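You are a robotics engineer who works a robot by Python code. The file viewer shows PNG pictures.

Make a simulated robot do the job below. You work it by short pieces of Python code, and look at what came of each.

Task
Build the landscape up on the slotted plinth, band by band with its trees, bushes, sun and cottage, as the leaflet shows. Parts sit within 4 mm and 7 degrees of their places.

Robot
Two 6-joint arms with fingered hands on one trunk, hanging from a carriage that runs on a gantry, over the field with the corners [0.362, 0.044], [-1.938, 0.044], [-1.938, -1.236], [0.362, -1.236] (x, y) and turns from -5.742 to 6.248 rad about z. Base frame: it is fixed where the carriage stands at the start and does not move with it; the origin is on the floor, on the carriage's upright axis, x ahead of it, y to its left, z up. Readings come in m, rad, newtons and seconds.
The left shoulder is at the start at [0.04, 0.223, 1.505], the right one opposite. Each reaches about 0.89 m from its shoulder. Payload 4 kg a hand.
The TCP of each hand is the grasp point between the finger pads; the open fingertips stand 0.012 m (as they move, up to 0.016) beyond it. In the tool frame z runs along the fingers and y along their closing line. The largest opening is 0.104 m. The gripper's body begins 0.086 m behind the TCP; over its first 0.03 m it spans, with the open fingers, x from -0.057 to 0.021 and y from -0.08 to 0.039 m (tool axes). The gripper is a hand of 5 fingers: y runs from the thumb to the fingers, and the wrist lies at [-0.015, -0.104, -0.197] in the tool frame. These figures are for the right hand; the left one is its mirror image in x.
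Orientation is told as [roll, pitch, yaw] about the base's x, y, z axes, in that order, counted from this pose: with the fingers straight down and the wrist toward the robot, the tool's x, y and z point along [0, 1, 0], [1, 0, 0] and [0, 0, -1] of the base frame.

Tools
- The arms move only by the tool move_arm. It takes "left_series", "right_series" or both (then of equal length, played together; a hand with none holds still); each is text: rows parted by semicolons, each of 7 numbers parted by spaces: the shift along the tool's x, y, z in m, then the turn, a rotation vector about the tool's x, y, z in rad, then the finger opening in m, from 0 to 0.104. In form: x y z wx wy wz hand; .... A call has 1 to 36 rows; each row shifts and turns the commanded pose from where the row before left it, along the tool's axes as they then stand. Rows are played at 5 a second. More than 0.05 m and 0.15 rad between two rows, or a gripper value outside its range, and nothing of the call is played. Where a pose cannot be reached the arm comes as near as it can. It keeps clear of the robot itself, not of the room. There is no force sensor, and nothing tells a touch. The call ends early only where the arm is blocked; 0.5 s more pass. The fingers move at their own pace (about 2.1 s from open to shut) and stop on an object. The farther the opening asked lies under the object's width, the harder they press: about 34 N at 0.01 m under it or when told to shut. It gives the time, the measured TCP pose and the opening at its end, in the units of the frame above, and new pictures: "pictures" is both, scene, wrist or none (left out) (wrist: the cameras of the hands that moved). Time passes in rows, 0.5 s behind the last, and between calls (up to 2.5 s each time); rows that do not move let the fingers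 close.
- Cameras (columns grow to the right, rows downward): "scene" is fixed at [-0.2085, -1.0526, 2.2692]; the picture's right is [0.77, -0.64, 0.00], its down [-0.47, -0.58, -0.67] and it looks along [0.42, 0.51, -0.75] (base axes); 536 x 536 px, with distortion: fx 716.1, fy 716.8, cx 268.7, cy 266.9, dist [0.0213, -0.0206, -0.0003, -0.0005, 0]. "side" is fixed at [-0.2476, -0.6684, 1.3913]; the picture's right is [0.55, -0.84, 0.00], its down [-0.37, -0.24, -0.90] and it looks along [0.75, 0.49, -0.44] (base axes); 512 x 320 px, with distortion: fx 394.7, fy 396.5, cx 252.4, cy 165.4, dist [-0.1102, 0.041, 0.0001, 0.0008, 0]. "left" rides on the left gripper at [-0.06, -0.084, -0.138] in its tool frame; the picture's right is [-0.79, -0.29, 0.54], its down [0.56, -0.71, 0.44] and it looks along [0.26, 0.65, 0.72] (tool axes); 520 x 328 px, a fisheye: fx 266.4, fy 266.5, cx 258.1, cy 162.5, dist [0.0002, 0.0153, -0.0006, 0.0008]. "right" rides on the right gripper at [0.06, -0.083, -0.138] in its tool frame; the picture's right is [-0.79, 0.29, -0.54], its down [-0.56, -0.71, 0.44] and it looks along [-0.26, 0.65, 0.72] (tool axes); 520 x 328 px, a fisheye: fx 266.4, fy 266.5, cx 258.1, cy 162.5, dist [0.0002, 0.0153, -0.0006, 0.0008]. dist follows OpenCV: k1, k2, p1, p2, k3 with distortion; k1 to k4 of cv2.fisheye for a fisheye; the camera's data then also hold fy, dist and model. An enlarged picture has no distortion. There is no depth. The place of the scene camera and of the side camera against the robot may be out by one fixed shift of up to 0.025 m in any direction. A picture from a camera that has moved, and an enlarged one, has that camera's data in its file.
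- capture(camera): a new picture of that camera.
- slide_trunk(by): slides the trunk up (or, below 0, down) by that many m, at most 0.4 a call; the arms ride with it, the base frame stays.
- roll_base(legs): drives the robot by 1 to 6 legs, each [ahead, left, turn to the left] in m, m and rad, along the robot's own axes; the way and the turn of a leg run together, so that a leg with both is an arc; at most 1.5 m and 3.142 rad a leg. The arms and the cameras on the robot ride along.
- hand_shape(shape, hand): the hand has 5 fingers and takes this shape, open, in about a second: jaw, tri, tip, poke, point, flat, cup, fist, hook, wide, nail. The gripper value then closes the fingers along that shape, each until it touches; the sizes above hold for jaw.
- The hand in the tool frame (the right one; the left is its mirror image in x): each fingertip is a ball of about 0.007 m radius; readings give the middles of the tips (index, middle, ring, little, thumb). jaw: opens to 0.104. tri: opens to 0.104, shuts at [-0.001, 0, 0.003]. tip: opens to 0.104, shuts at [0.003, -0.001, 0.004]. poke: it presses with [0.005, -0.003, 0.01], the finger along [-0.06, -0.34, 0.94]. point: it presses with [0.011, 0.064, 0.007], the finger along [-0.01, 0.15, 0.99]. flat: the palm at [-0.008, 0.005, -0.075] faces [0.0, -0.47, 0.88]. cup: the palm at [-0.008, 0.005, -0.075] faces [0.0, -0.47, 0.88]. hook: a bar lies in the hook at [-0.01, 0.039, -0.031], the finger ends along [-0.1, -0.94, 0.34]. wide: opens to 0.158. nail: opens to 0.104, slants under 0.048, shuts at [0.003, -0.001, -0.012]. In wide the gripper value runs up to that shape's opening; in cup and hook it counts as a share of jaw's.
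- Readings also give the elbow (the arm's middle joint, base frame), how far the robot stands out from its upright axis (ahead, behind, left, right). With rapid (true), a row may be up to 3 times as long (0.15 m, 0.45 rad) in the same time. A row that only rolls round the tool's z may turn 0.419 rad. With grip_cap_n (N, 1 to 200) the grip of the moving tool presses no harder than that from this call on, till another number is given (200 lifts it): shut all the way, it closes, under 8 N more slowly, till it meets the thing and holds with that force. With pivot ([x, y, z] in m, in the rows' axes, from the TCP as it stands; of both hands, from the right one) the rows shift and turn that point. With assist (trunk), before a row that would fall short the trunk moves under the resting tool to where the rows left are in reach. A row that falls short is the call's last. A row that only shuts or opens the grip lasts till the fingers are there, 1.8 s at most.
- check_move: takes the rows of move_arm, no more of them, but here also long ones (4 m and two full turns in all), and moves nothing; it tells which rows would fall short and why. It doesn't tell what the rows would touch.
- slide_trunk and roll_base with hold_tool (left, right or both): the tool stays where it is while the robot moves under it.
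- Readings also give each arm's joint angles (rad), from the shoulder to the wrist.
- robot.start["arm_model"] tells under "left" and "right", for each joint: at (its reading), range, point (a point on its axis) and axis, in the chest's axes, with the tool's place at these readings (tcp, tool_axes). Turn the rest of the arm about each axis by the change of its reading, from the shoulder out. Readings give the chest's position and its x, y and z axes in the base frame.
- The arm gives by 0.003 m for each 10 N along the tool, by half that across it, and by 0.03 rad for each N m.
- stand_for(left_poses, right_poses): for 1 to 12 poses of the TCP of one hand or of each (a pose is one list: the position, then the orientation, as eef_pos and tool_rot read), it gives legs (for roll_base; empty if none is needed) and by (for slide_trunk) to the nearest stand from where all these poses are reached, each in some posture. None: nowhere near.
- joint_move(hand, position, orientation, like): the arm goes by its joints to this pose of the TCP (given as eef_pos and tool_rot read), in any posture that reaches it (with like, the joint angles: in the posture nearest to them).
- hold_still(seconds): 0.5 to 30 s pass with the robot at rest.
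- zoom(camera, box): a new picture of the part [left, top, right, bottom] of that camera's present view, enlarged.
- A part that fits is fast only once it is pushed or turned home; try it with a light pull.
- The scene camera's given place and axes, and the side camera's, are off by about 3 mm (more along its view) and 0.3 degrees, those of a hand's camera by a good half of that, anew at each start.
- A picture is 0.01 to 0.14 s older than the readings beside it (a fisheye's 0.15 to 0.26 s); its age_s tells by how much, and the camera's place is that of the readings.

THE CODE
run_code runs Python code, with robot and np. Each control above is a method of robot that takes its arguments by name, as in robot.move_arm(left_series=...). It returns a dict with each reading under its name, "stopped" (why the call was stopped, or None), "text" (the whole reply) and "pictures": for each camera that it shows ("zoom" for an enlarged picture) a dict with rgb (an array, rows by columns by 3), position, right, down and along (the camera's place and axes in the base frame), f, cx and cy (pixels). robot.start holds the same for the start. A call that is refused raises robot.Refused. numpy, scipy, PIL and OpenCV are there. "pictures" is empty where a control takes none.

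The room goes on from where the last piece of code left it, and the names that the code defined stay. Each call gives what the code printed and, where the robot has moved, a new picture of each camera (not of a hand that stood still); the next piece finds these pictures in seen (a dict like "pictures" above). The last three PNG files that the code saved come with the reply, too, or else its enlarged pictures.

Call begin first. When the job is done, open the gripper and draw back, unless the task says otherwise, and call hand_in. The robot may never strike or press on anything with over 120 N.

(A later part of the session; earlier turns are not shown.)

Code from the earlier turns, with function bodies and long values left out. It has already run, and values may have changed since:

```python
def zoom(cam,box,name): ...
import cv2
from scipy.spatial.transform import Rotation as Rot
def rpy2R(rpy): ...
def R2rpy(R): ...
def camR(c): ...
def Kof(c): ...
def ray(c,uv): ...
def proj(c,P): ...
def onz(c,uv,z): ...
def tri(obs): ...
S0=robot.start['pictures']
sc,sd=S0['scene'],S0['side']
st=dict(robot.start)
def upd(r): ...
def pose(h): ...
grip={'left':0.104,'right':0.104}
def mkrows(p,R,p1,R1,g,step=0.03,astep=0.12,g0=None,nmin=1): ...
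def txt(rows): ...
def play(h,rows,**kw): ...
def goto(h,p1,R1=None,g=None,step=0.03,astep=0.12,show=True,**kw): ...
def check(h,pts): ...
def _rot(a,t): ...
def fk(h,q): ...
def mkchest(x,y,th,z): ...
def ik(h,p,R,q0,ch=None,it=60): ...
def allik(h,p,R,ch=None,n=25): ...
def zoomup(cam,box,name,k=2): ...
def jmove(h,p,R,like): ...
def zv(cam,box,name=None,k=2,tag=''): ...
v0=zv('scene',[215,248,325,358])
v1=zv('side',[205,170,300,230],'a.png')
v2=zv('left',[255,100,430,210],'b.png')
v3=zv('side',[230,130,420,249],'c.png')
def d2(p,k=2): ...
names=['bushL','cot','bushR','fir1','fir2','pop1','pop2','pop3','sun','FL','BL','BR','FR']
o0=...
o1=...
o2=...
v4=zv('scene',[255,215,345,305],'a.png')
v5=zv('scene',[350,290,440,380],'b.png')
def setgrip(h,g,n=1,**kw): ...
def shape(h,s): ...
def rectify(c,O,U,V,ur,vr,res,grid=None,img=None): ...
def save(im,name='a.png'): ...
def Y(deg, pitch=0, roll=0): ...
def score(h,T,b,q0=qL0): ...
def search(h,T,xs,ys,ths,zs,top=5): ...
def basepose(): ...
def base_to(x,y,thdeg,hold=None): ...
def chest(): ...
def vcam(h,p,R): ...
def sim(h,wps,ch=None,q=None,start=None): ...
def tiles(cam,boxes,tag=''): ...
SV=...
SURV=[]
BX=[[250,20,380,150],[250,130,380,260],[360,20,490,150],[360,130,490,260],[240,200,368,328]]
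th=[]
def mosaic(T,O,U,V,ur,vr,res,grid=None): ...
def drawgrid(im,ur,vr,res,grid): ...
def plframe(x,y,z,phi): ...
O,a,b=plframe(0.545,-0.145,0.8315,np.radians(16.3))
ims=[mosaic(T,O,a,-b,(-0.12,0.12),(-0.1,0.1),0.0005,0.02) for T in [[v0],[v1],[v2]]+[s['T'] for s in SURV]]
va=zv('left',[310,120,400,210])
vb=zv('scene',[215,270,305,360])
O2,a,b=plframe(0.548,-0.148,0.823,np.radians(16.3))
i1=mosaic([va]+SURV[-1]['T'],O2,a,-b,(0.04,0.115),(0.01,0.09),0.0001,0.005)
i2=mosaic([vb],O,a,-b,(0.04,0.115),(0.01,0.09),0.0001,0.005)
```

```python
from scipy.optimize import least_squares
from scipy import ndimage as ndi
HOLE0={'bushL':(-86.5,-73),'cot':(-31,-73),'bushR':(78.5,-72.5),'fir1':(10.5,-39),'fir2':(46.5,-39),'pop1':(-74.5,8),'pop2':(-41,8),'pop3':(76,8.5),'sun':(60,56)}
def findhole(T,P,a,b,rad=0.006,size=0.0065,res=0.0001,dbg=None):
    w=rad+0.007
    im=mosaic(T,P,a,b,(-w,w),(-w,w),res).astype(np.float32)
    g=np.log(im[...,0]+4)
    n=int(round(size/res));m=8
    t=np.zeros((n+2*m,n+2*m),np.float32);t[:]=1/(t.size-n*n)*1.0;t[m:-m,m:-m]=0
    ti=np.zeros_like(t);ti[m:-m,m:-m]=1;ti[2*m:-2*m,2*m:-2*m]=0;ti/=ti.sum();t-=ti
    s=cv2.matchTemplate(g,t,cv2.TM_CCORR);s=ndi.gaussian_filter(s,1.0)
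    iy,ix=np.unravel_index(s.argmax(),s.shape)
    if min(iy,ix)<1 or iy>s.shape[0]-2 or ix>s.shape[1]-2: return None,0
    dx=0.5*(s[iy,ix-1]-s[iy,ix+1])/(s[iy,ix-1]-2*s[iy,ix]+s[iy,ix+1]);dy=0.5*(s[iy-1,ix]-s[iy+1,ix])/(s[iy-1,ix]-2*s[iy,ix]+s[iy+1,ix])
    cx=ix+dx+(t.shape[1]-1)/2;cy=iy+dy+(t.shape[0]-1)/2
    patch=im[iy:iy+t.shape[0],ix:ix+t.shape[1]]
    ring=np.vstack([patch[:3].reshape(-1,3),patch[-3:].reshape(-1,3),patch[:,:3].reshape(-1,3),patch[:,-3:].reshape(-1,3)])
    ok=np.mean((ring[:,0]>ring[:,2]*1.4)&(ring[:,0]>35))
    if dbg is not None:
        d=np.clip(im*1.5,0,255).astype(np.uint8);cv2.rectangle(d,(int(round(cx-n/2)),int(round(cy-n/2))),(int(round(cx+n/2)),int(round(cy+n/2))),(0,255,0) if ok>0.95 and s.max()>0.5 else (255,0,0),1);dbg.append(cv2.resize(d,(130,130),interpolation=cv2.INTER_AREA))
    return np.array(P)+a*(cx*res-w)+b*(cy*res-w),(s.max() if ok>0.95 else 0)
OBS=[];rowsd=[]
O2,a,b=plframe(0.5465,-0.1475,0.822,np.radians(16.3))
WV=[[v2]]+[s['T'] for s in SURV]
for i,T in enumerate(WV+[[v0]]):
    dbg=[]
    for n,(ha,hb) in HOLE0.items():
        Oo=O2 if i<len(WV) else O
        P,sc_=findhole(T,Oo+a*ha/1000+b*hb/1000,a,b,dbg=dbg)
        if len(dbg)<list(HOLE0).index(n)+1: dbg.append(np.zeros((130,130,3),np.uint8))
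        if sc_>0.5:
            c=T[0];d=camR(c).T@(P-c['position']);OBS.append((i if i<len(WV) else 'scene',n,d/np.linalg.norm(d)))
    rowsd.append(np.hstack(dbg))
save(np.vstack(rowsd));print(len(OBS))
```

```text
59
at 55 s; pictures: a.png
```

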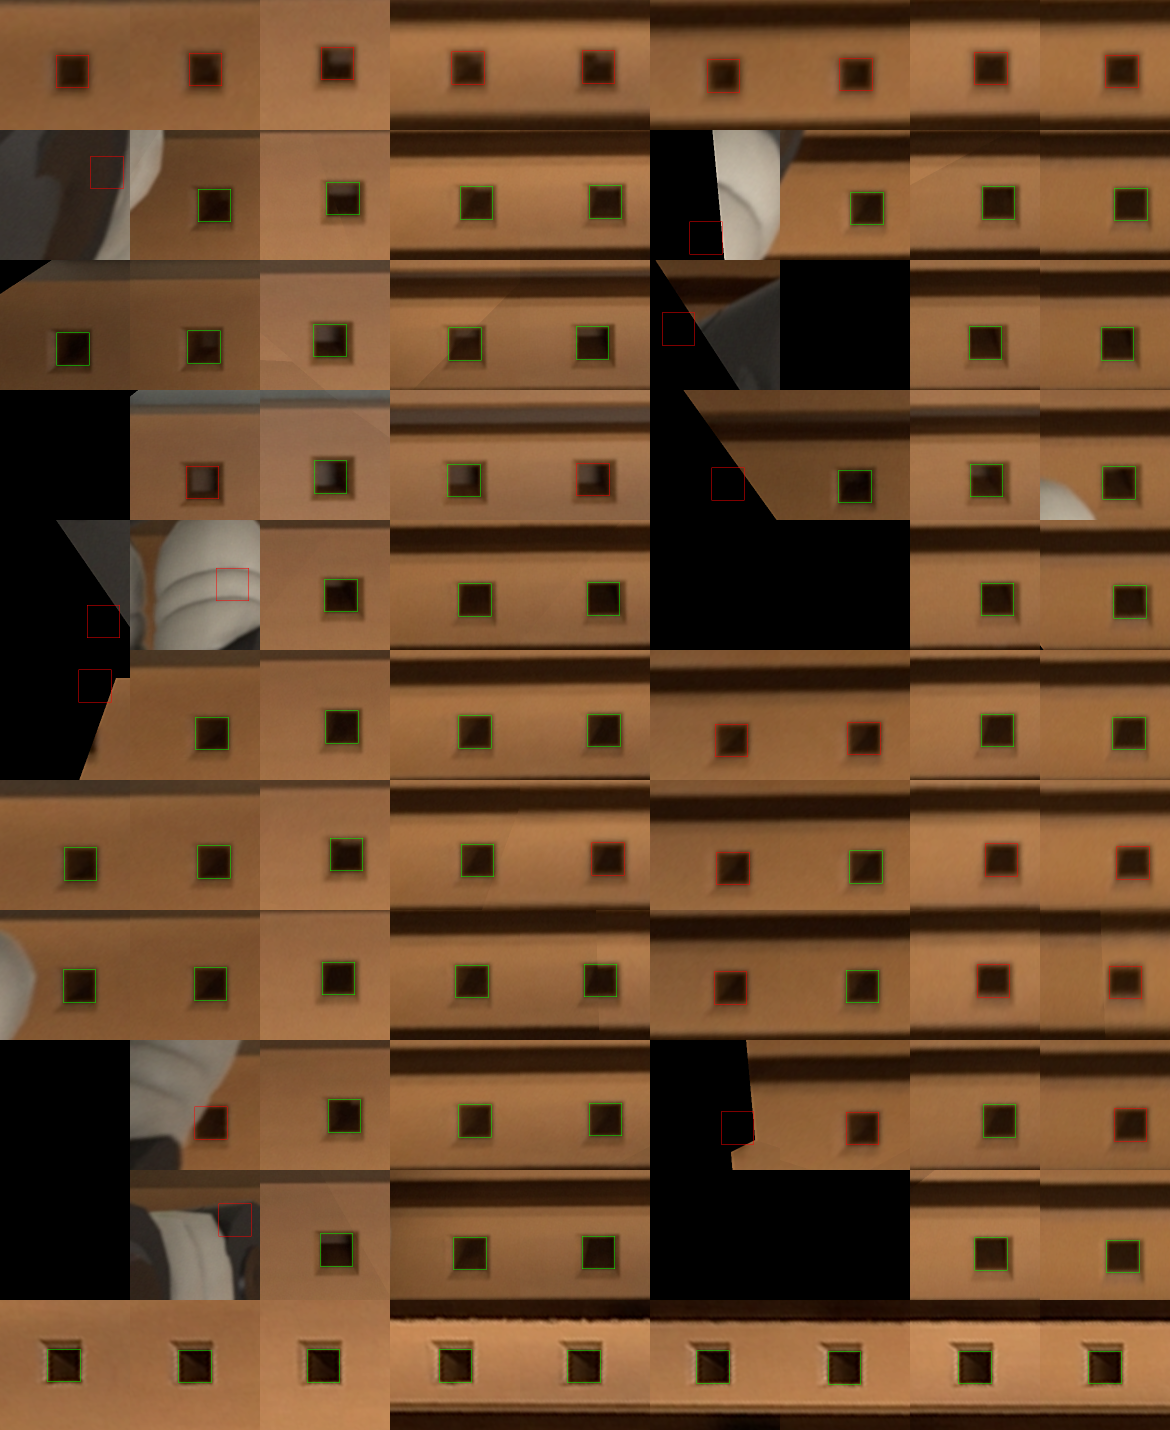

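```python
OBS=[]
def cdir(c,uv):
    o,d=ray(c,uv);return camR(c).T@d
for i,T in enumerate(WV+[[v0]]):
    for n,(ha,hb) in HOLE0.items():
        Oo=O2 if i<len(WV) else O
        P,sc_=findhole(T,Oo+a*ha/1000+b*hb/1000,a,b)
        if sc_>0.25:
            c=T[0];d=camR(c).T@(P-c['position']);OBS.append((i if i<len(WV) else 'scene',n,d/np.linalg.norm(d),-0.0015))
for n,pa,pb,pc in zip(names,o0,o1,o2):
    OBS.append(('side',n,cdir(v1,d2(pb)),0))
    if n in('FL','BL','BR','FR'): OBS.append(('scene',n,cdir(v0,d2(pa)),0));OBS.append((0,n,cdir(v2,d2(pc)),0))
FREE={'ledgeTL':[(v4,(141,221)),(v3,(46,62))],'ledgeBR':[(v5,(551,706)),(v3,(903,305))],'leafBR':[(v5,(493,584)),(v3,(864,257))],'skyTR':[(v5,(367,727)),(v3,(838,324))],'skyTL':[(v4,(786,991)),(v3,(420,214))]}
for n,l in FREE.items():
    for c,uv in l: OBS.append((c['cam'],n,cdir(c,d2(uv)),None))
print(len(OBS))
def runBA(OBS,WV,free0):
    pn=names;fn=list(free0);nv=len(WV)
    x0=np.r_[[0.5465,-0.1475,0.823,np.radians(16.3)],np.array([HOLE0[n] for n in pn[:9]]).ravel()/1000,[0.108,0.085],np.zeros(6),np.zeros(3),np.zeros(12),np.zeros(6*nv),np.array([free0[n] for n in fn]).ravel()]
    def unpack(x):
        d={};d['pl']=x[:4];d['h']=x[4:22].reshape(9,2);d['half']=x[22:24];d['he']=x[24:30];d['sh']=x[30:33];d['fx']=x[33:45].reshape(2,6);d['pv']=x[45:45+6*nv].reshape(nv,6);d['free']=x[45+6*nv:].reshape(-1,3);return d
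    base={i:(np.array(T[0]['position']),camR(T[0])) for i,T in enumerate(WV)};base['scene']=(np.array(sc['position']),camR(sc));base['side']=(np.array(sd['position']),camR(sd))
    def res(x,ret=False):
        d=unpack(x);Oq,aq,bq=plframe(*d['pl']);pts={n:Oq+aq*h[0]+bq*h[1] for n,h in zip(pn,d['h'])}
        for n,(s1,s2) in dict(FL=(-1,-1),BL=(-1,1),BR=(1,1),FR=(1,-1)).items(): pts[n]=Oq+aq*s1*d['half'][0]+bq*s2*d['half'][1]
        pts.update(zip(fn,d['free']));cams={}
        for k,(p,R) in base.items():
            if isinstance(k,str): e=d['fx'][0 if k=='scene' else 1];cams[k]=(p+d['sh']+e[:3],R@Rot.from_rotvec(e[3:]).as_matrix())
            else: e=d['pv'][k];cams[k]=(p+R@d['he'][:3]+e[:3],R@Rot.from_rotvec(d['he'][3:]+e[3:]).as_matrix())
        r=[]
        for k,n,dd,dz in OBS:
            p,R=cams[k];v=R.T@(pts[n]+[0,0,dz or 0]-p);L=np.linalg.norm(v);r.append((v/L-dd)*L/(0.00015 if dz==-0.0015 else 0.0004))
        r=np.array(r)
        if ret: return d,pts,cams,r
        return np.r_[r.ravel(),d['he'][:3]/0.002,d['he'][3:]/0.004,d['sh']/0.015,(d['fx'][:,:3]/0.004).ravel(),(d['fx'][:,3:]/0.005).ravel(),(d['pv'][:,:3]/0.0006).ravel(),(d['pv'][:,3:]/0.0013).ravel()]
    s=least_squares(res,x0,x_scale=0.001,loss='soft_l1',f_scale=2.5);cov=np.linalg.inv(s.jac.T@s.jac)
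    return res(s.x,True),unpack(np.sqrt(np.diag(cov)))
free0={n:tri([(c,d2(uv)) for c,uv in l])[0] for n,l in FREE.items()}
(d,pts,cams,r),sg=runBA(OBS,WV,free0)
print('rms',np.sqrt((r**2).sum(1).mean()),'max',np.sqrt((r**2).sum(1)).max())
for k in d: print(k,np.round(d[k]*1000,2).tolist(),'+-',np.round(sg[k]*1000,2).tolist() if k in('pl','he','sh') else '')
```

```text
112
rms 0.7640182380230823 max 4.203602389226368
pl [544.16, -151.11, 820.95, 284.77] +- [0.79, 0.76, 1.5, 2.61]
h [[-86.3, -70.97], [-30.28, -71.17], [79.62, -71.5], [11.77, -37.26], [47.74, -37.34], [-74.14, 10.98], [-40.12, 10.89], [77.92, 10.67], [62.08, 58.74]] +- 
half [109.89, 84.66] +- 
he [1.38, -1.76, 0.89, -3.11, 1.79, -3.02] +- [0.9, 0.93, 1.07, 1.8, 1.62, 1.8]
sh [-7.52, -8.63, -0.91] +- [4.14, 4.3, 4.56]
fx [[-1.71, -2.6, 3.18, -1.91, 2.36, 4.03], [1.17, 1.95, -3.25, -2.72, -0.43, 5.01]] +- 
pv [[0.26, -1.31, -0.18, 1.35, 1.98, 0.29], [0.83, -0.58, 0.18, 0.28, -1.42, -0.11], [-0.64, 0.15, 0.83, 0.64, 0.13, -0.71], [-0.26, 0.14, 0.03, -0.46, -0.08, -1.16], [0.76, -0.19, 0.27, -0.52, -1.27, -0.74], [-0.7, 0.81, -0.0, -1.04, -0.03, 0.13], [0.15, 0.42, -0.94, -0.98, 0.05, 0.38], [-0.61, -0.13, 0.24, 0.75, -0.19, 0.59], [0.6, -0.08, -0.4, 0.02, 0.52, 0.29], [-0.31, 0.58, -0.07, -0.34, 0.6, 0.64]] +- 
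free [[601.43, -68.49, 952.62], [601.83, -526.04, 938.91], [603.2, -506.36, 956.36], [572.49, -506.38, 937.35], [572.89, -306.84, 936.73]] +-
at 55 s; pictures: none, as the robot has not moved
```

```python
CAL=dict(he=d['he'].copy(),scene=cams['scene'],side=cams['side'])
HOLE={n:h.copy() for n,h in zip(names[:9],d['h'])}
PL=d['pl'].copy();PLstart=PL.copy()
def setpose(c,p,R):
    c=dict(c);c.update(position=np.array(p),right=R[:,0],down=R[:,1],along=R[:,2],fixed=True);return c
def fix(c,cam=None):
    if c.get('fixed'): return c
    cam=cam or c['cam']
    if cam in('scene','side'): return setpose(c,*CAL[cam])
    R=camR(c);he=CAL['he'];return setpose(c,np.array(c['position'])+R@he[:3],R@Rot.from_rotvec(he[3:]).as_matrix())
WVf=[[setpose(c,*cams[i]) for c in T] for i,T in enumerate(WV)]
def zf(cam,box,name=None,k=2): return fix(zv(cam,box,name,k))
SC=[zf('scene',[x,y,x+90,y+90]) for x in(180,250,320) for y in(250,320,390)]
SD=[zf('side',[x,y,x+86,y+53]) for x in(170,240,310) for y in(160,205,250)]
EX,EY,EZ=np.eye(3)
i1=mosaic(SC,[0,0,0.819],-EY,-EX,(0.05,0.56),(-0.64,-0.31),0.0003,0.02)
save(i1,'a.png')
i2=mosaic(SD,[0,0,0.819],-EY,-EX,(0.05,0.56),(-0.64,-0.31),0.0003,0.02)
save(i2,'b.png')
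```

```text
at 55 s; pictures: a.png, b.png
```

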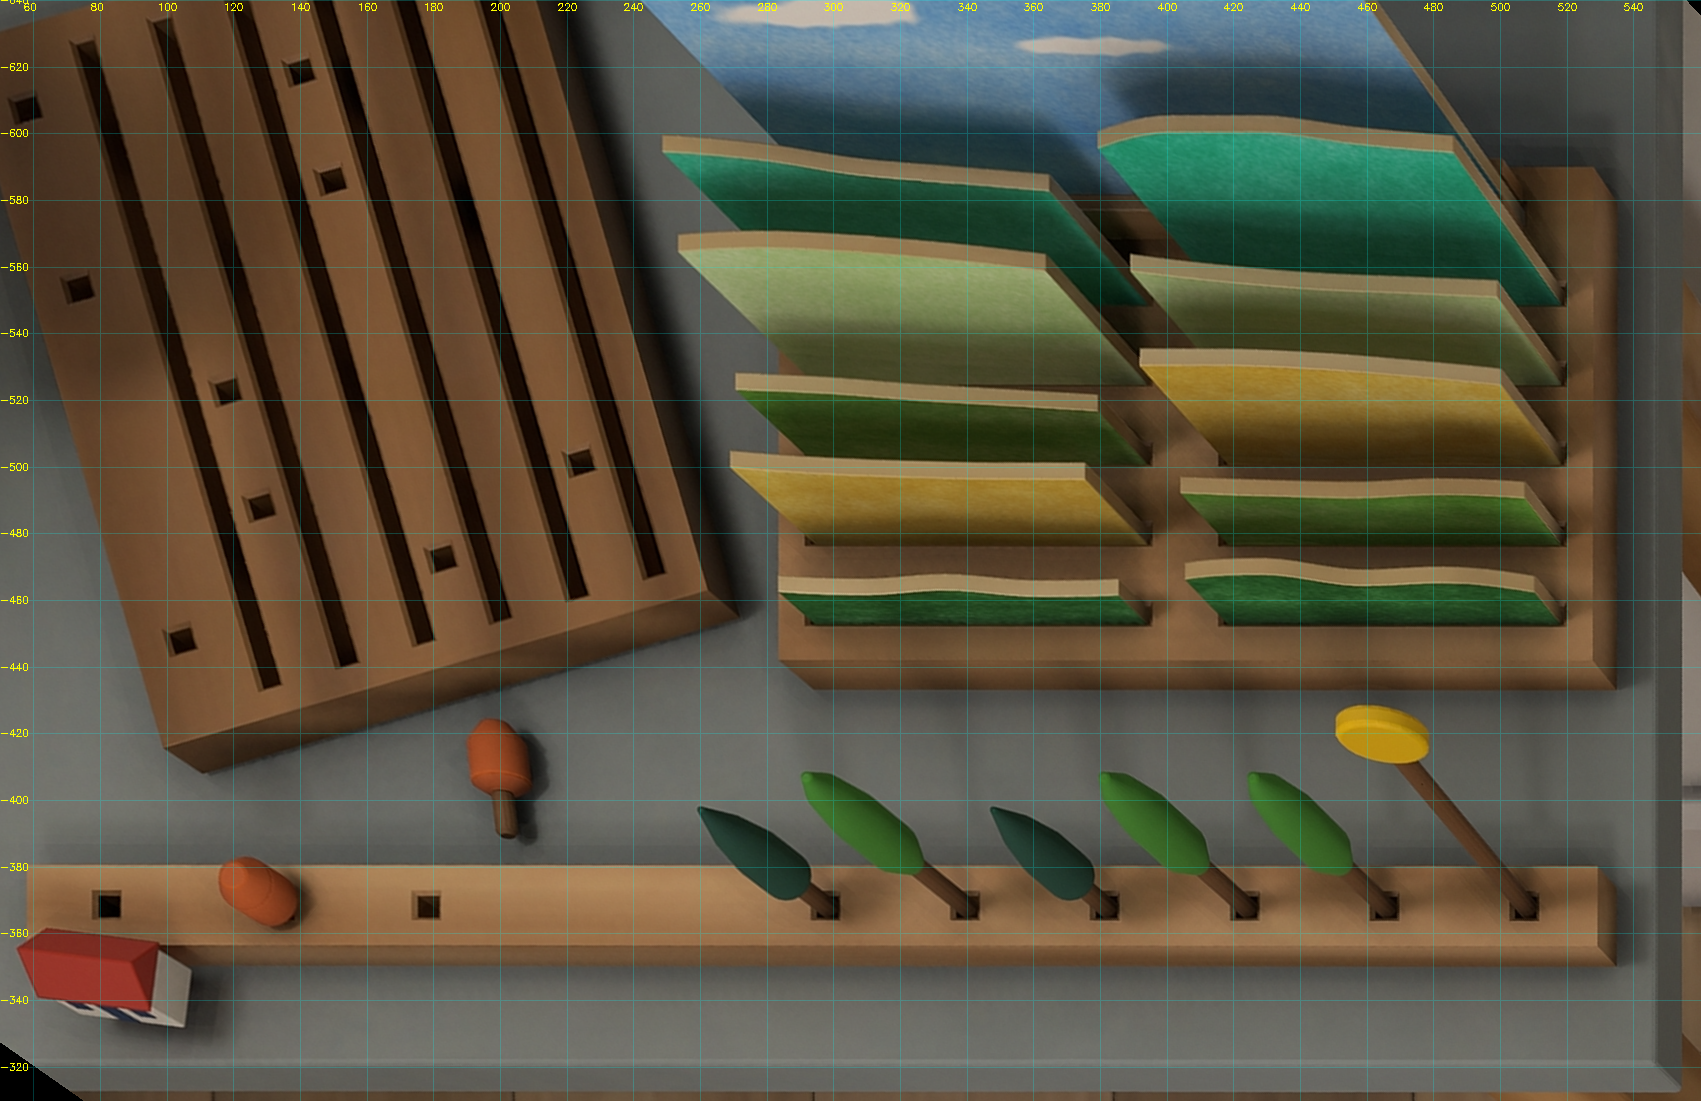

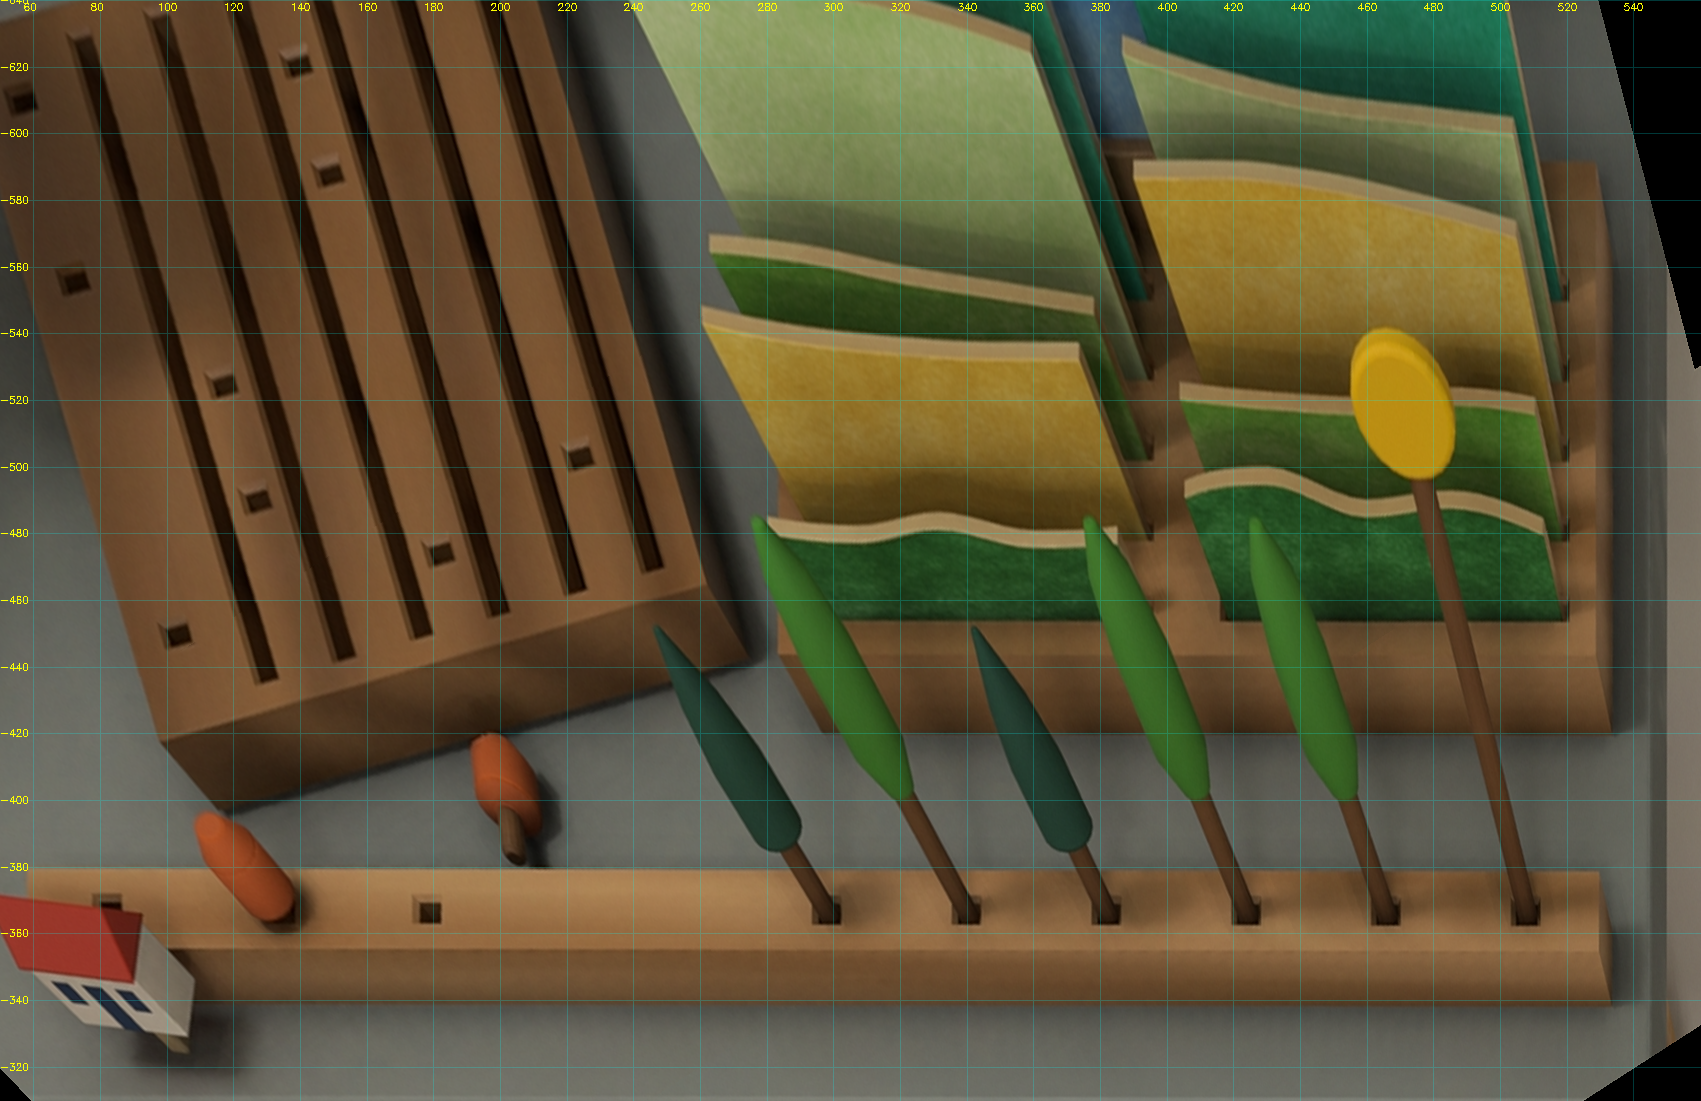

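```python
ims=[]
for k in range(6):
    x=0.4517+0.024*k
    ims.append(mosaic(SC,[x,0,0.821],-EY,-EZ,(0.28,0.53),(-0.135,0.005),0.0004,0.01))
save(np.vstack([np.hstack(ims[0:2]),np.hstack(ims[2:4]),np.hstack(ims[4:6])]),'a.png')
i1=mosaic(SD,[0.369,0,0.8175],-EY,-EZ,(0.05,0.54),(-0.135,0.02),0.0003,0.01)
save(i1,'b.png')
```

```text
at 55 s; pictures: a.png, b.png
```

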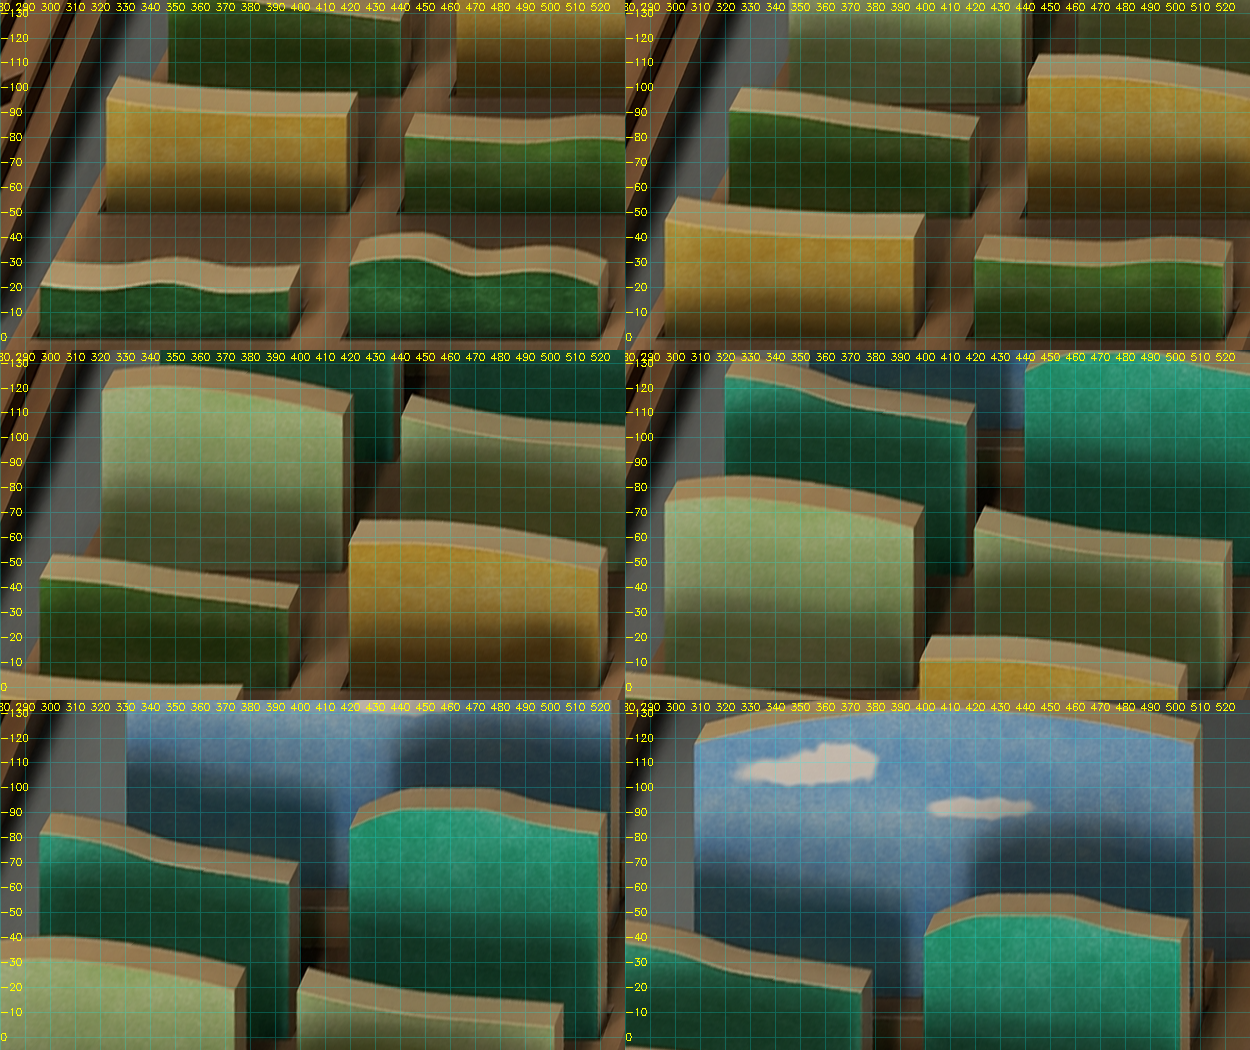

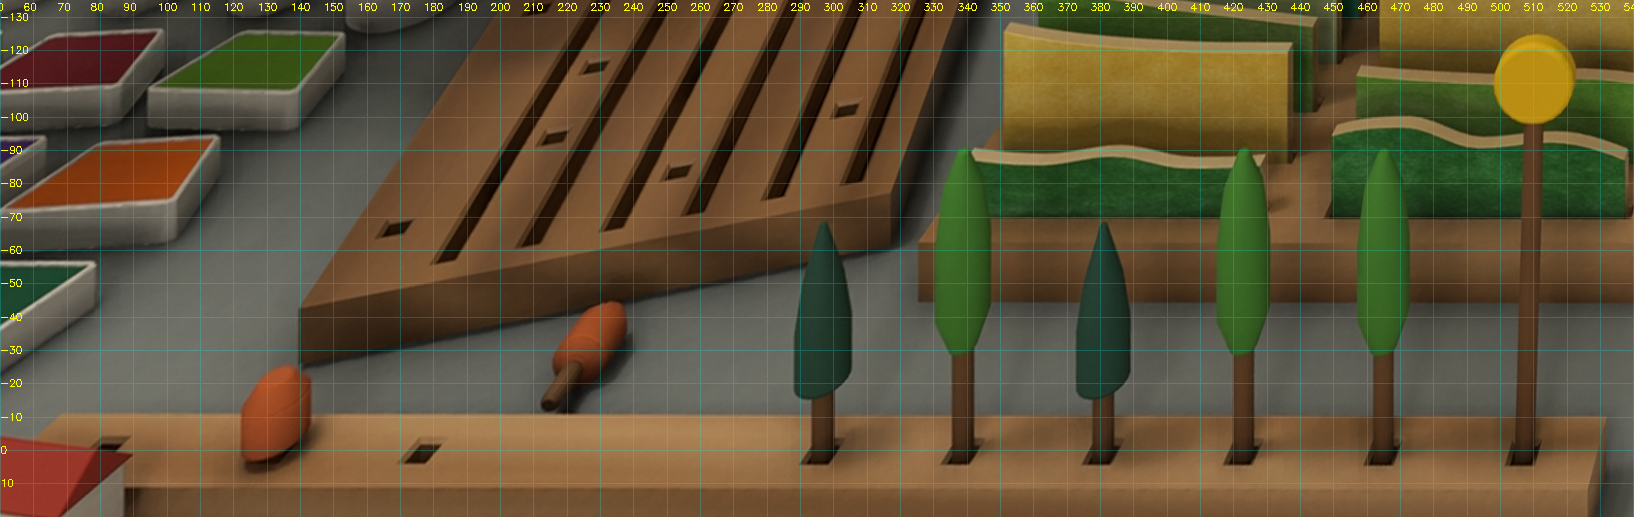

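```python
def boxat(cam,P,size,raw=None):
    c=fix(dict(S0[cam],cam=cam)) if cam in('scene','side') else fix(dict(raw or robot.capture(camera=cam)['pictures'][cam],cam=cam))
    u,v=proj(c,P)[0];H,W=S0[cam]['rgb'].shape[:2]
    w=size;h=size if cam!='side' else int(size*0.625)
    x0=int(np.clip(u-w/2,0,W-w));y0=int(np.clip(v-h/2,0,H-h));return [x0,y0,x0+w,y0+h]
def look(cam,P,size=None,name=None,k=2):
    size=size or dict(scene=60,side=60,left=87,right=87)[cam]
    return zf(cam,boxat(cam,P,size),name,k)
Pc=np.array([0.347,-0.087,0.825])
c1=look('scene',Pc,36,'a.png');c2=look('side',Pc,48,'b.png');c3=look('left',Pc,80,'c.png')
print(c1['f'],c2['f'],c3['f'])
```

```text
10667.7 4147.6 777.4
at 55 s; pictures: a.png, b.png, c.png
```

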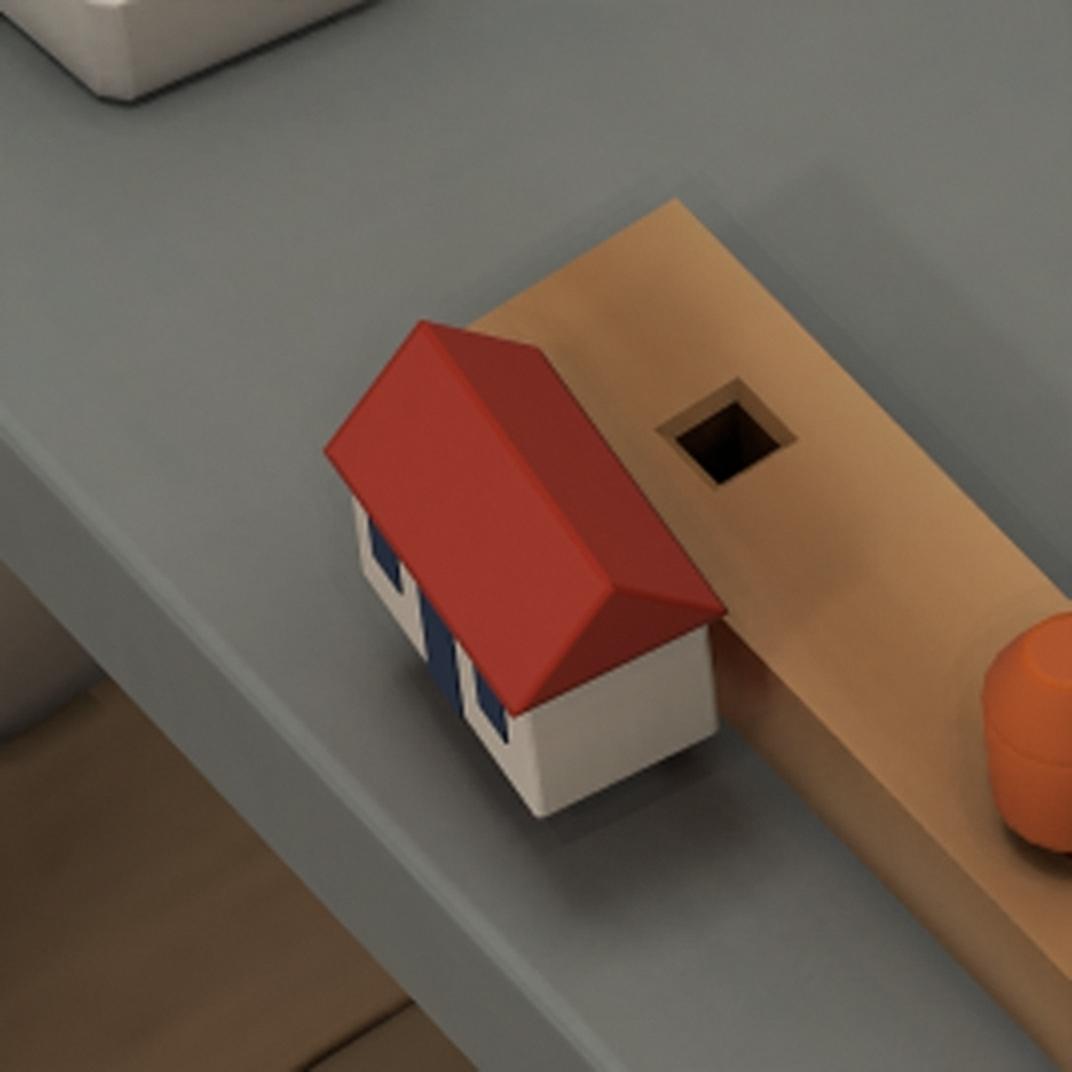

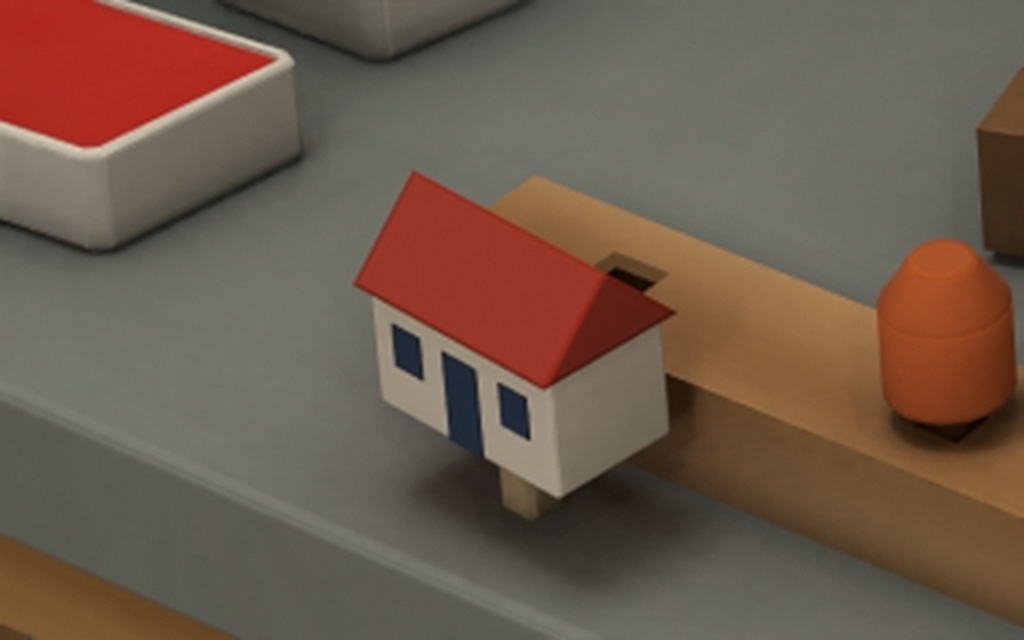

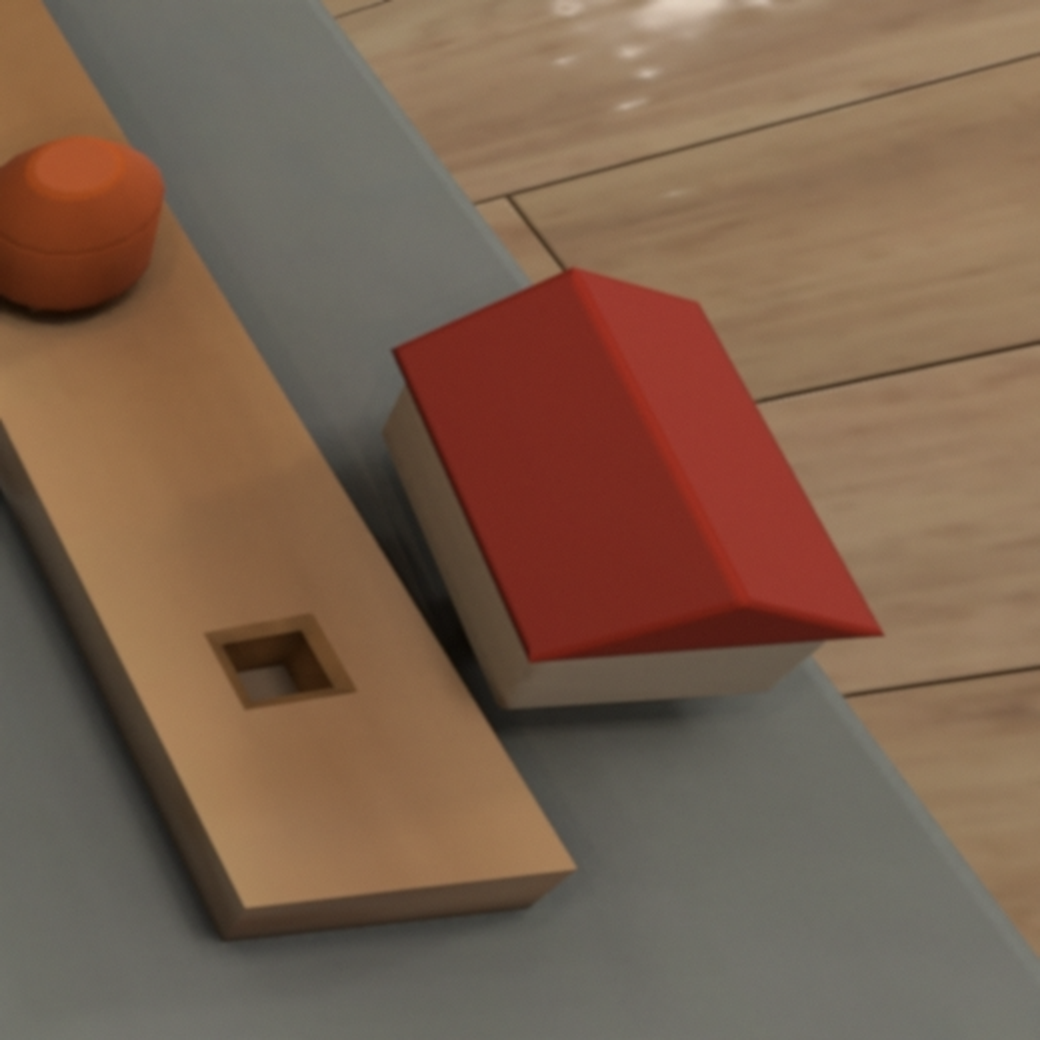

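```python
c3=setpose(c3,*cams[9])
L={'ridgeL':[(421,320),(414,171),(743,602)],'ridgeR':[(612,586),(606,274),(574,267)],'eaveFL':[(324,451),(355,285),(884,635)],'eaveFR':[(516,716),(544,389),(698,302)],'eaveBR':[(727,611),(677,312),(392,350)],'eaveBL':[(541,348),None,(531,662)],
'botFR':[(541,818),(560,498),None],'botBR':[(718,732),(668,432),(384,432)],'botFL':[(364,578),(383,400),(766,692)],'hole':[(727,434),None,(280,661)],'holderBL':[(676,198),(536,176),(246,908)]}
CP={}
for n,l in L.items():
    P,e=tri([(c,d2(uv)) for c,uv in zip((c1,c2,c3),l) if uv]);CP[n]=P;print(n,P,e)
u=CP['ridgeL']-CP['ridgeR'];print(u,np.degrees(np.arctan2(u[1],u[0]))-90)
cc=(CP['eaveFL']+CP['eaveFR']+CP['eaveBL']+CP['eaveBR'])/4;print(cc)
yw=np.arctan2(u[1],u[0])-np.pi/2;Rz=_rot([0,0,1],yw)
for n in CP: print(n,np.round(Rz.T@(CP[n]-cc)*1000,1))
for uv in[(500,503),(531,521),(562,506)]:
    o,dd=ray(c2,d2(uv))
    for z in(0.803,0.804,0.805): print(uv,z,np.round(Rz.T@(onz(c2,d2(uv),z)-cc)*1000,1))
```

```text
ridgeL [ 0.3469 -0.0706  0.8418] [0.0002, 0.0003, 0.0002]
ridgeR [ 0.3426 -0.1041  0.8418] [0.0002, 0.0002, 0.0001]
eaveFL [ 0.3365 -0.0693  0.831 ] [0.0003, 0.0002, 0.0001]
eaveFR [ 0.3323 -0.1027  0.8311] [0.0004, 0.0003, 0.0001]
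eaveBR [ 0.3528 -0.1052  0.831 ] [0.0002, 0.0002, 0.0001]
eaveBL [ 0.3571 -0.072   0.8306] [0.0002, 0.0002]
botFR [ 0.3338 -0.1022  0.8148] [0.0002, 0.0002]
botBR [ 0.3512 -0.1039  0.8142] [0.0004, 0.0004, 0.0001]
botFL [ 0.3379 -0.0706  0.8139] [0.0006, 0.0005, 0.0002]
hole [ 0.3696 -0.0804  0.8167] [0.0001, 0.0001]
holderBL [ 0.3816 -0.0564  0.8169] [0.0003, 0.0002, 0.0001]
[ 0.0043  0.0335 -0.    ] -7.3437999804313705
[ 0.3447 -0.0873  0.8309]
ridgeL [ 0.  16.9 10.9]
ridgeR [  0.  -16.9  10.9]
eaveFL [-10.5  16.8   0.1]
eaveFR [-10.3 -16.9   0.2]
eaveBR [ 10.4 -16.7   0.1]
eaveBL [10.4 16.8 -0.3]
botFR [ -8.9 -16.2 -16.2]
botBR [  8.6 -15.6 -16.7]
botFL [ -8.9  15.7 -17. ]
hole [ 23.8  10.  -14.2]
holderBL [ 32.6  35.4 -14. ]
(500, 503) 0.803 [ -3.7   2.  -27.9]
(500, 503) 0.804 [ -4.6   0.9 -26.9]
(500, 503) 0.805 [ -5.5  -0.2 -25.9]
(531, 521) 0.803 [ -3.8  -3.6 -27.9]
(531, 521) 0.804 [ -4.7  -4.7 -26.9]
(531, 521) 0.805 [ -5.5  -5.8 -25.9]
(562, 506) 0.803 [  0.6  -4.1 -27.9]
(562, 506) 0.804 [ -0.2  -5.3 -26.9]
(562, 506) 0.805 [ -1.1  -6.4 -25.9]
at 55 s; pictures: none, as the robot has not moved
```

```python
CMD={}
def sync(h): CMD[h]=pose(h)
sync('left');sync('right')
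def play(h,rows,**kw):
    r=None
    for i in range(0,len(rows),36):
        ch_=rows[i:i+36]
        r=upd(robot.move_arm(**{h+'_series':txt(ch_)},**kw));grip[h]=ch_[-1][6]
        p,R=CMD[h]
        for w in ch_: p=p+R@np.array(w[:3]);R=R@Rot.from_rotvec(w[3:6]).as_matrix()
        CMD[h]=(p,R)
        if r.get('stopped') or 'out of reach' in r['text'] or 'blocked' in r['text']:
            print('!!',[l for l in r['text'].split('\n') if ':' not in l[:28] or 'reach' in l or 'block' in l]);sync(h);raise RuntimeError('move ended early')
    return r
def path(h,wps,g=None,step=0.03,astep=0.12,show=True,**kw):
    p,R=CMD[h];rows=[];g=grip[h] if g is None else g
    for w in wps:
        p1=np.array(w[0],float);R1=R if w[1] is None else w[1];gg=w[2] if len(w)>2 and w[2] is not None else g;g=gg
        rows+=mkrows(p,R,p1,R1,gg,w[3] if len(w)>3 else step,astep);p,R=p1,R1
    r=play(h,rows,**kw)
    if show: rep(h)
    return r
def rep(h='left'):
    p,R=pose(h);p1,R1=CMD[h]
    print(h,'at',p,'meas-cmd',np.round((p-p1)*1000,1),np.round(np.degrees(Rot.from_matrix(R@R1.T).as_rotvec()),2),'open',st[h+'_opening'])
def goto(h,p1,R1=None,g=None,**kw): return path(h,[(p1,R1)],g=g,**kw)
def rel(h,d,**kw): return goto(h,CMD[h][0]+np.array(d),**kw)
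print(sim('left',[([0.42,-0.08,0.93],Y(-90)),([0.345,-0.087,0.90],Y(-90)),([0.345,-0.087,0.83],Y(-107)),([0.37,-0.08,0.83],Y(-80))]))
path('left',[([0.42,-0.08,0.93],Y(-90)),([0.36,-0.087,0.90],Y(-90))])
TIPS={}
for s_ in('tri','tip'):
    shape('left',s_);TIPS[s_]=[]
    for g in(0.05,0.04,0.032,0.024,0.017,0.011,0.006):
        setgrip('left',g);f=np.array(st['left_fingertips']);TIPS[s_].append((g,st['left_opening'],f));print(s_,g,st['left_opening'],f[[0,1,4]].tolist())
```

```text
[(0.111, 0.66, 0.0), (0.111, 0.58, 0.0), (0.118, 0.69, 0.0001), (0.11, 0.68, 0.0)]
left at [ 0.3586 -0.0861  0.9   ] meas-cmd [-1.4  0.9  0. ] [-0.11 -0.    0.1 ] open 0.0033
tri 0.05 0.0516 [[-0.0089, 0.0321, 0.0045], [0.0106, 0.031, 0.0038], [0.0001, -0.0339, 0.0039]]
tri 0.04 0.0381 [[-0.0086, 0.0274, 0.0037], [0.0098, 0.0277, 0.0039], [0.0, -0.0281, 0.0033]]
tri 0.032 0.0314 [[-0.0083, 0.023, 0.0042], [0.0101, 0.0232, 0.0043], [-0.0001, -0.0229, 0.0025]]
tri 0.024 0.0216 [[-0.0064, 0.0188, 0.0041], [0.0103, 0.0174, 0.0041], [-0.0006, -0.0189, 0.0035]]
tri 0.017 0.0156 [[-0.0072, 0.0158, 0.004], [0.0109, 0.0145, 0.0034], [-0.0003, -0.0162, 0.0036]]
tri 0.011 0.0107 [[-0.0067, 0.0119, 0.0045], [0.01, 0.0118, 0.0039], [0.0006, -0.0127, 0.003]]
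tri 0.006 0.0063 [[-0.0058, 0.0078, 0.0028], [0.0098, 0.0082, 0.0022], [0.0002, -0.0052, 0.0005]]
tip 0.05 0.0493 [[-0.0079, 0.0317, 0.0038], [0.0108, -0.003, -0.0468], [0.0007, -0.033, 0.0022]]
tip 0.04 0.0407 [[-0.0076, 0.0256, 0.0039], [0.0101, -0.0039, -0.047], [-0.0001, -0.027, 0.0027]]
tip 0.032 0.0312 [[-0.0068, 0.0224, 0.0046], [0.0101, -0.0039, -0.047], [-0.0001, -0.0235, 0.003]]
tip 0.024 0.0241 [[-0.0071, 0.0181, 0.0045], [0.0101, -0.0039, -0.047], [0.0006, -0.0198, 0.0025]]
tip 0.017 0.0156 [[-0.007, 0.0142, 0.0038], [0.0101, -0.0039, -0.047], [-0.0003, -0.0135, 0.003]]
tip 0.011 0.0112 [[-0.0063, 0.011, 0.004], [0.0101, -0.0039, -0.047], [-0.0002, -0.0112, 0.0017]]
tip 0.006 0.0079 [[-0.0064, 0.0073, 0.0028], [0.0101, -0.0039, -0.047], [0.0001, -0.0093, 0.0028]]
at 73 s; pictures: scene, left, side
```

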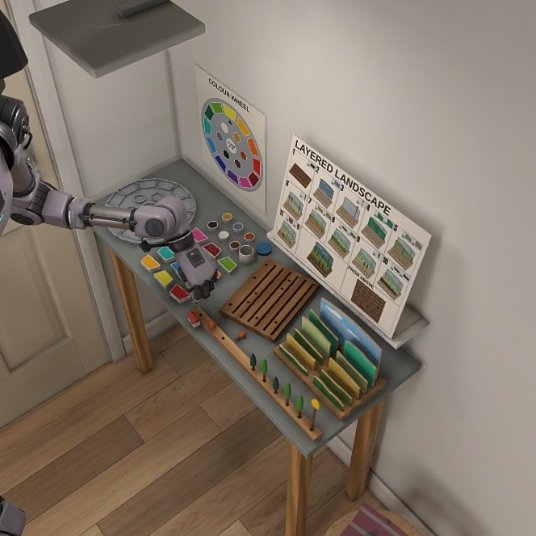

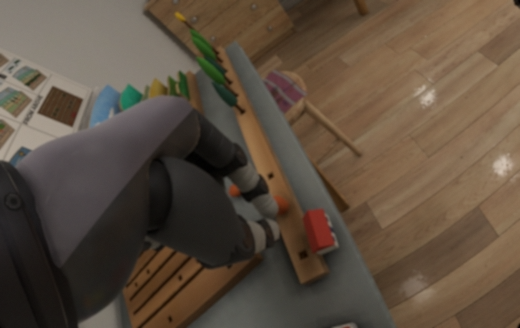

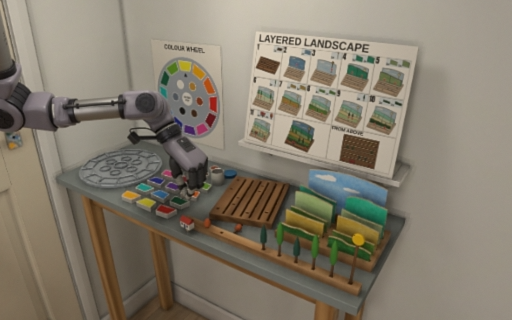

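```python
def tipsW(h='left',pR=None,idx=(0,1,4)):
    p,R=pose(h) if pR is None else pR;return np.array([p+R@np.array(st[h+'_fingertips'][i]) for i in idx])
def overlay(c,balls=(),lines=(),pts=(),k=1.5,gain=1.0,col=(0,255,255)):
    im=cv2.resize(np.clip(c['rgb'].astype(float)*gain,0,255).astype(np.uint8),None,fx=k,fy=k,interpolation=cv2.INTER_CUBIC)
    T=lambda uv:np.round(((np.array(uv)+0.5)*k-0.5)*8).astype(np.int32)
    for P,r_ in balls:
        v=np.array(P)-c['position'];v/=np.linalg.norm(v);e1=np.cross(v,[0.3,0.2,1]);e1/=np.linalg.norm(e1);e2=np.cross(v,e1);t=np.linspace(0,2*np.pi,40)
        cv2.polylines(im,[T(proj(c,P+r_*(np.outer(np.cos(t),e1)+np.outer(np.sin(t),e2))))],True,col,1,cv2.LINE_AA,3)
    for l in lines:
        cc_=col
        if isinstance(l,tuple): l,cc_=l
        cv2.polylines(im,[T(proj(c,l))],False,cc_,1,cv2.LINE_AA,3)
    for P in pts: cv2.circle(im,tuple(int(x) for x in T(proj(c,P)[0])),16,(255,0,255),1,cv2.LINE_AA,3)
    return im
def hcat(ims):
    H=max(i.shape[0] for i in ims);return np.hstack([np.pad(i,((0,H-i.shape[0]),(0,0),(0,0))) for i in ims])
Rg=Y(-88.6);mid=np.array([-0.0035,-0.0004,0.0036]);Pg=np.array([0.3447,-0.0873,0.8255])
goto('left',Pg-Rg@mid+[0,0,0.03],Rg,g=0.046)
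setgrip('left',0.046)
tw=tipsW(idx=(0,4));print(tw,tw.mean(0))
V=[look('scene',tw.mean(0)-[0,0,0.01],50),look('side',tw.mean(0)-[0,0,0.01],70),look('left',tw.mean(0)-[0,0,0.01],130)]
for c,n in zip(V,'abc'): save(overlay(c,[(t,0.007) for t in tw],k=2,gain=1.3),n+'.png')
```

```text
left at [ 0.347  -0.0879  0.8588] meas-cmd [-1.2 -0.3 -0.3] [-0.06  0.06  0.08] open 0.0422
[[ 0.3389 -0.1164  0.8535]
 [ 0.3461 -0.0567  0.8552]] [ 0.3425 -0.0866  0.8544]
at 75 s; pictures: scene, left, side, a.png, b.png, c.png
```

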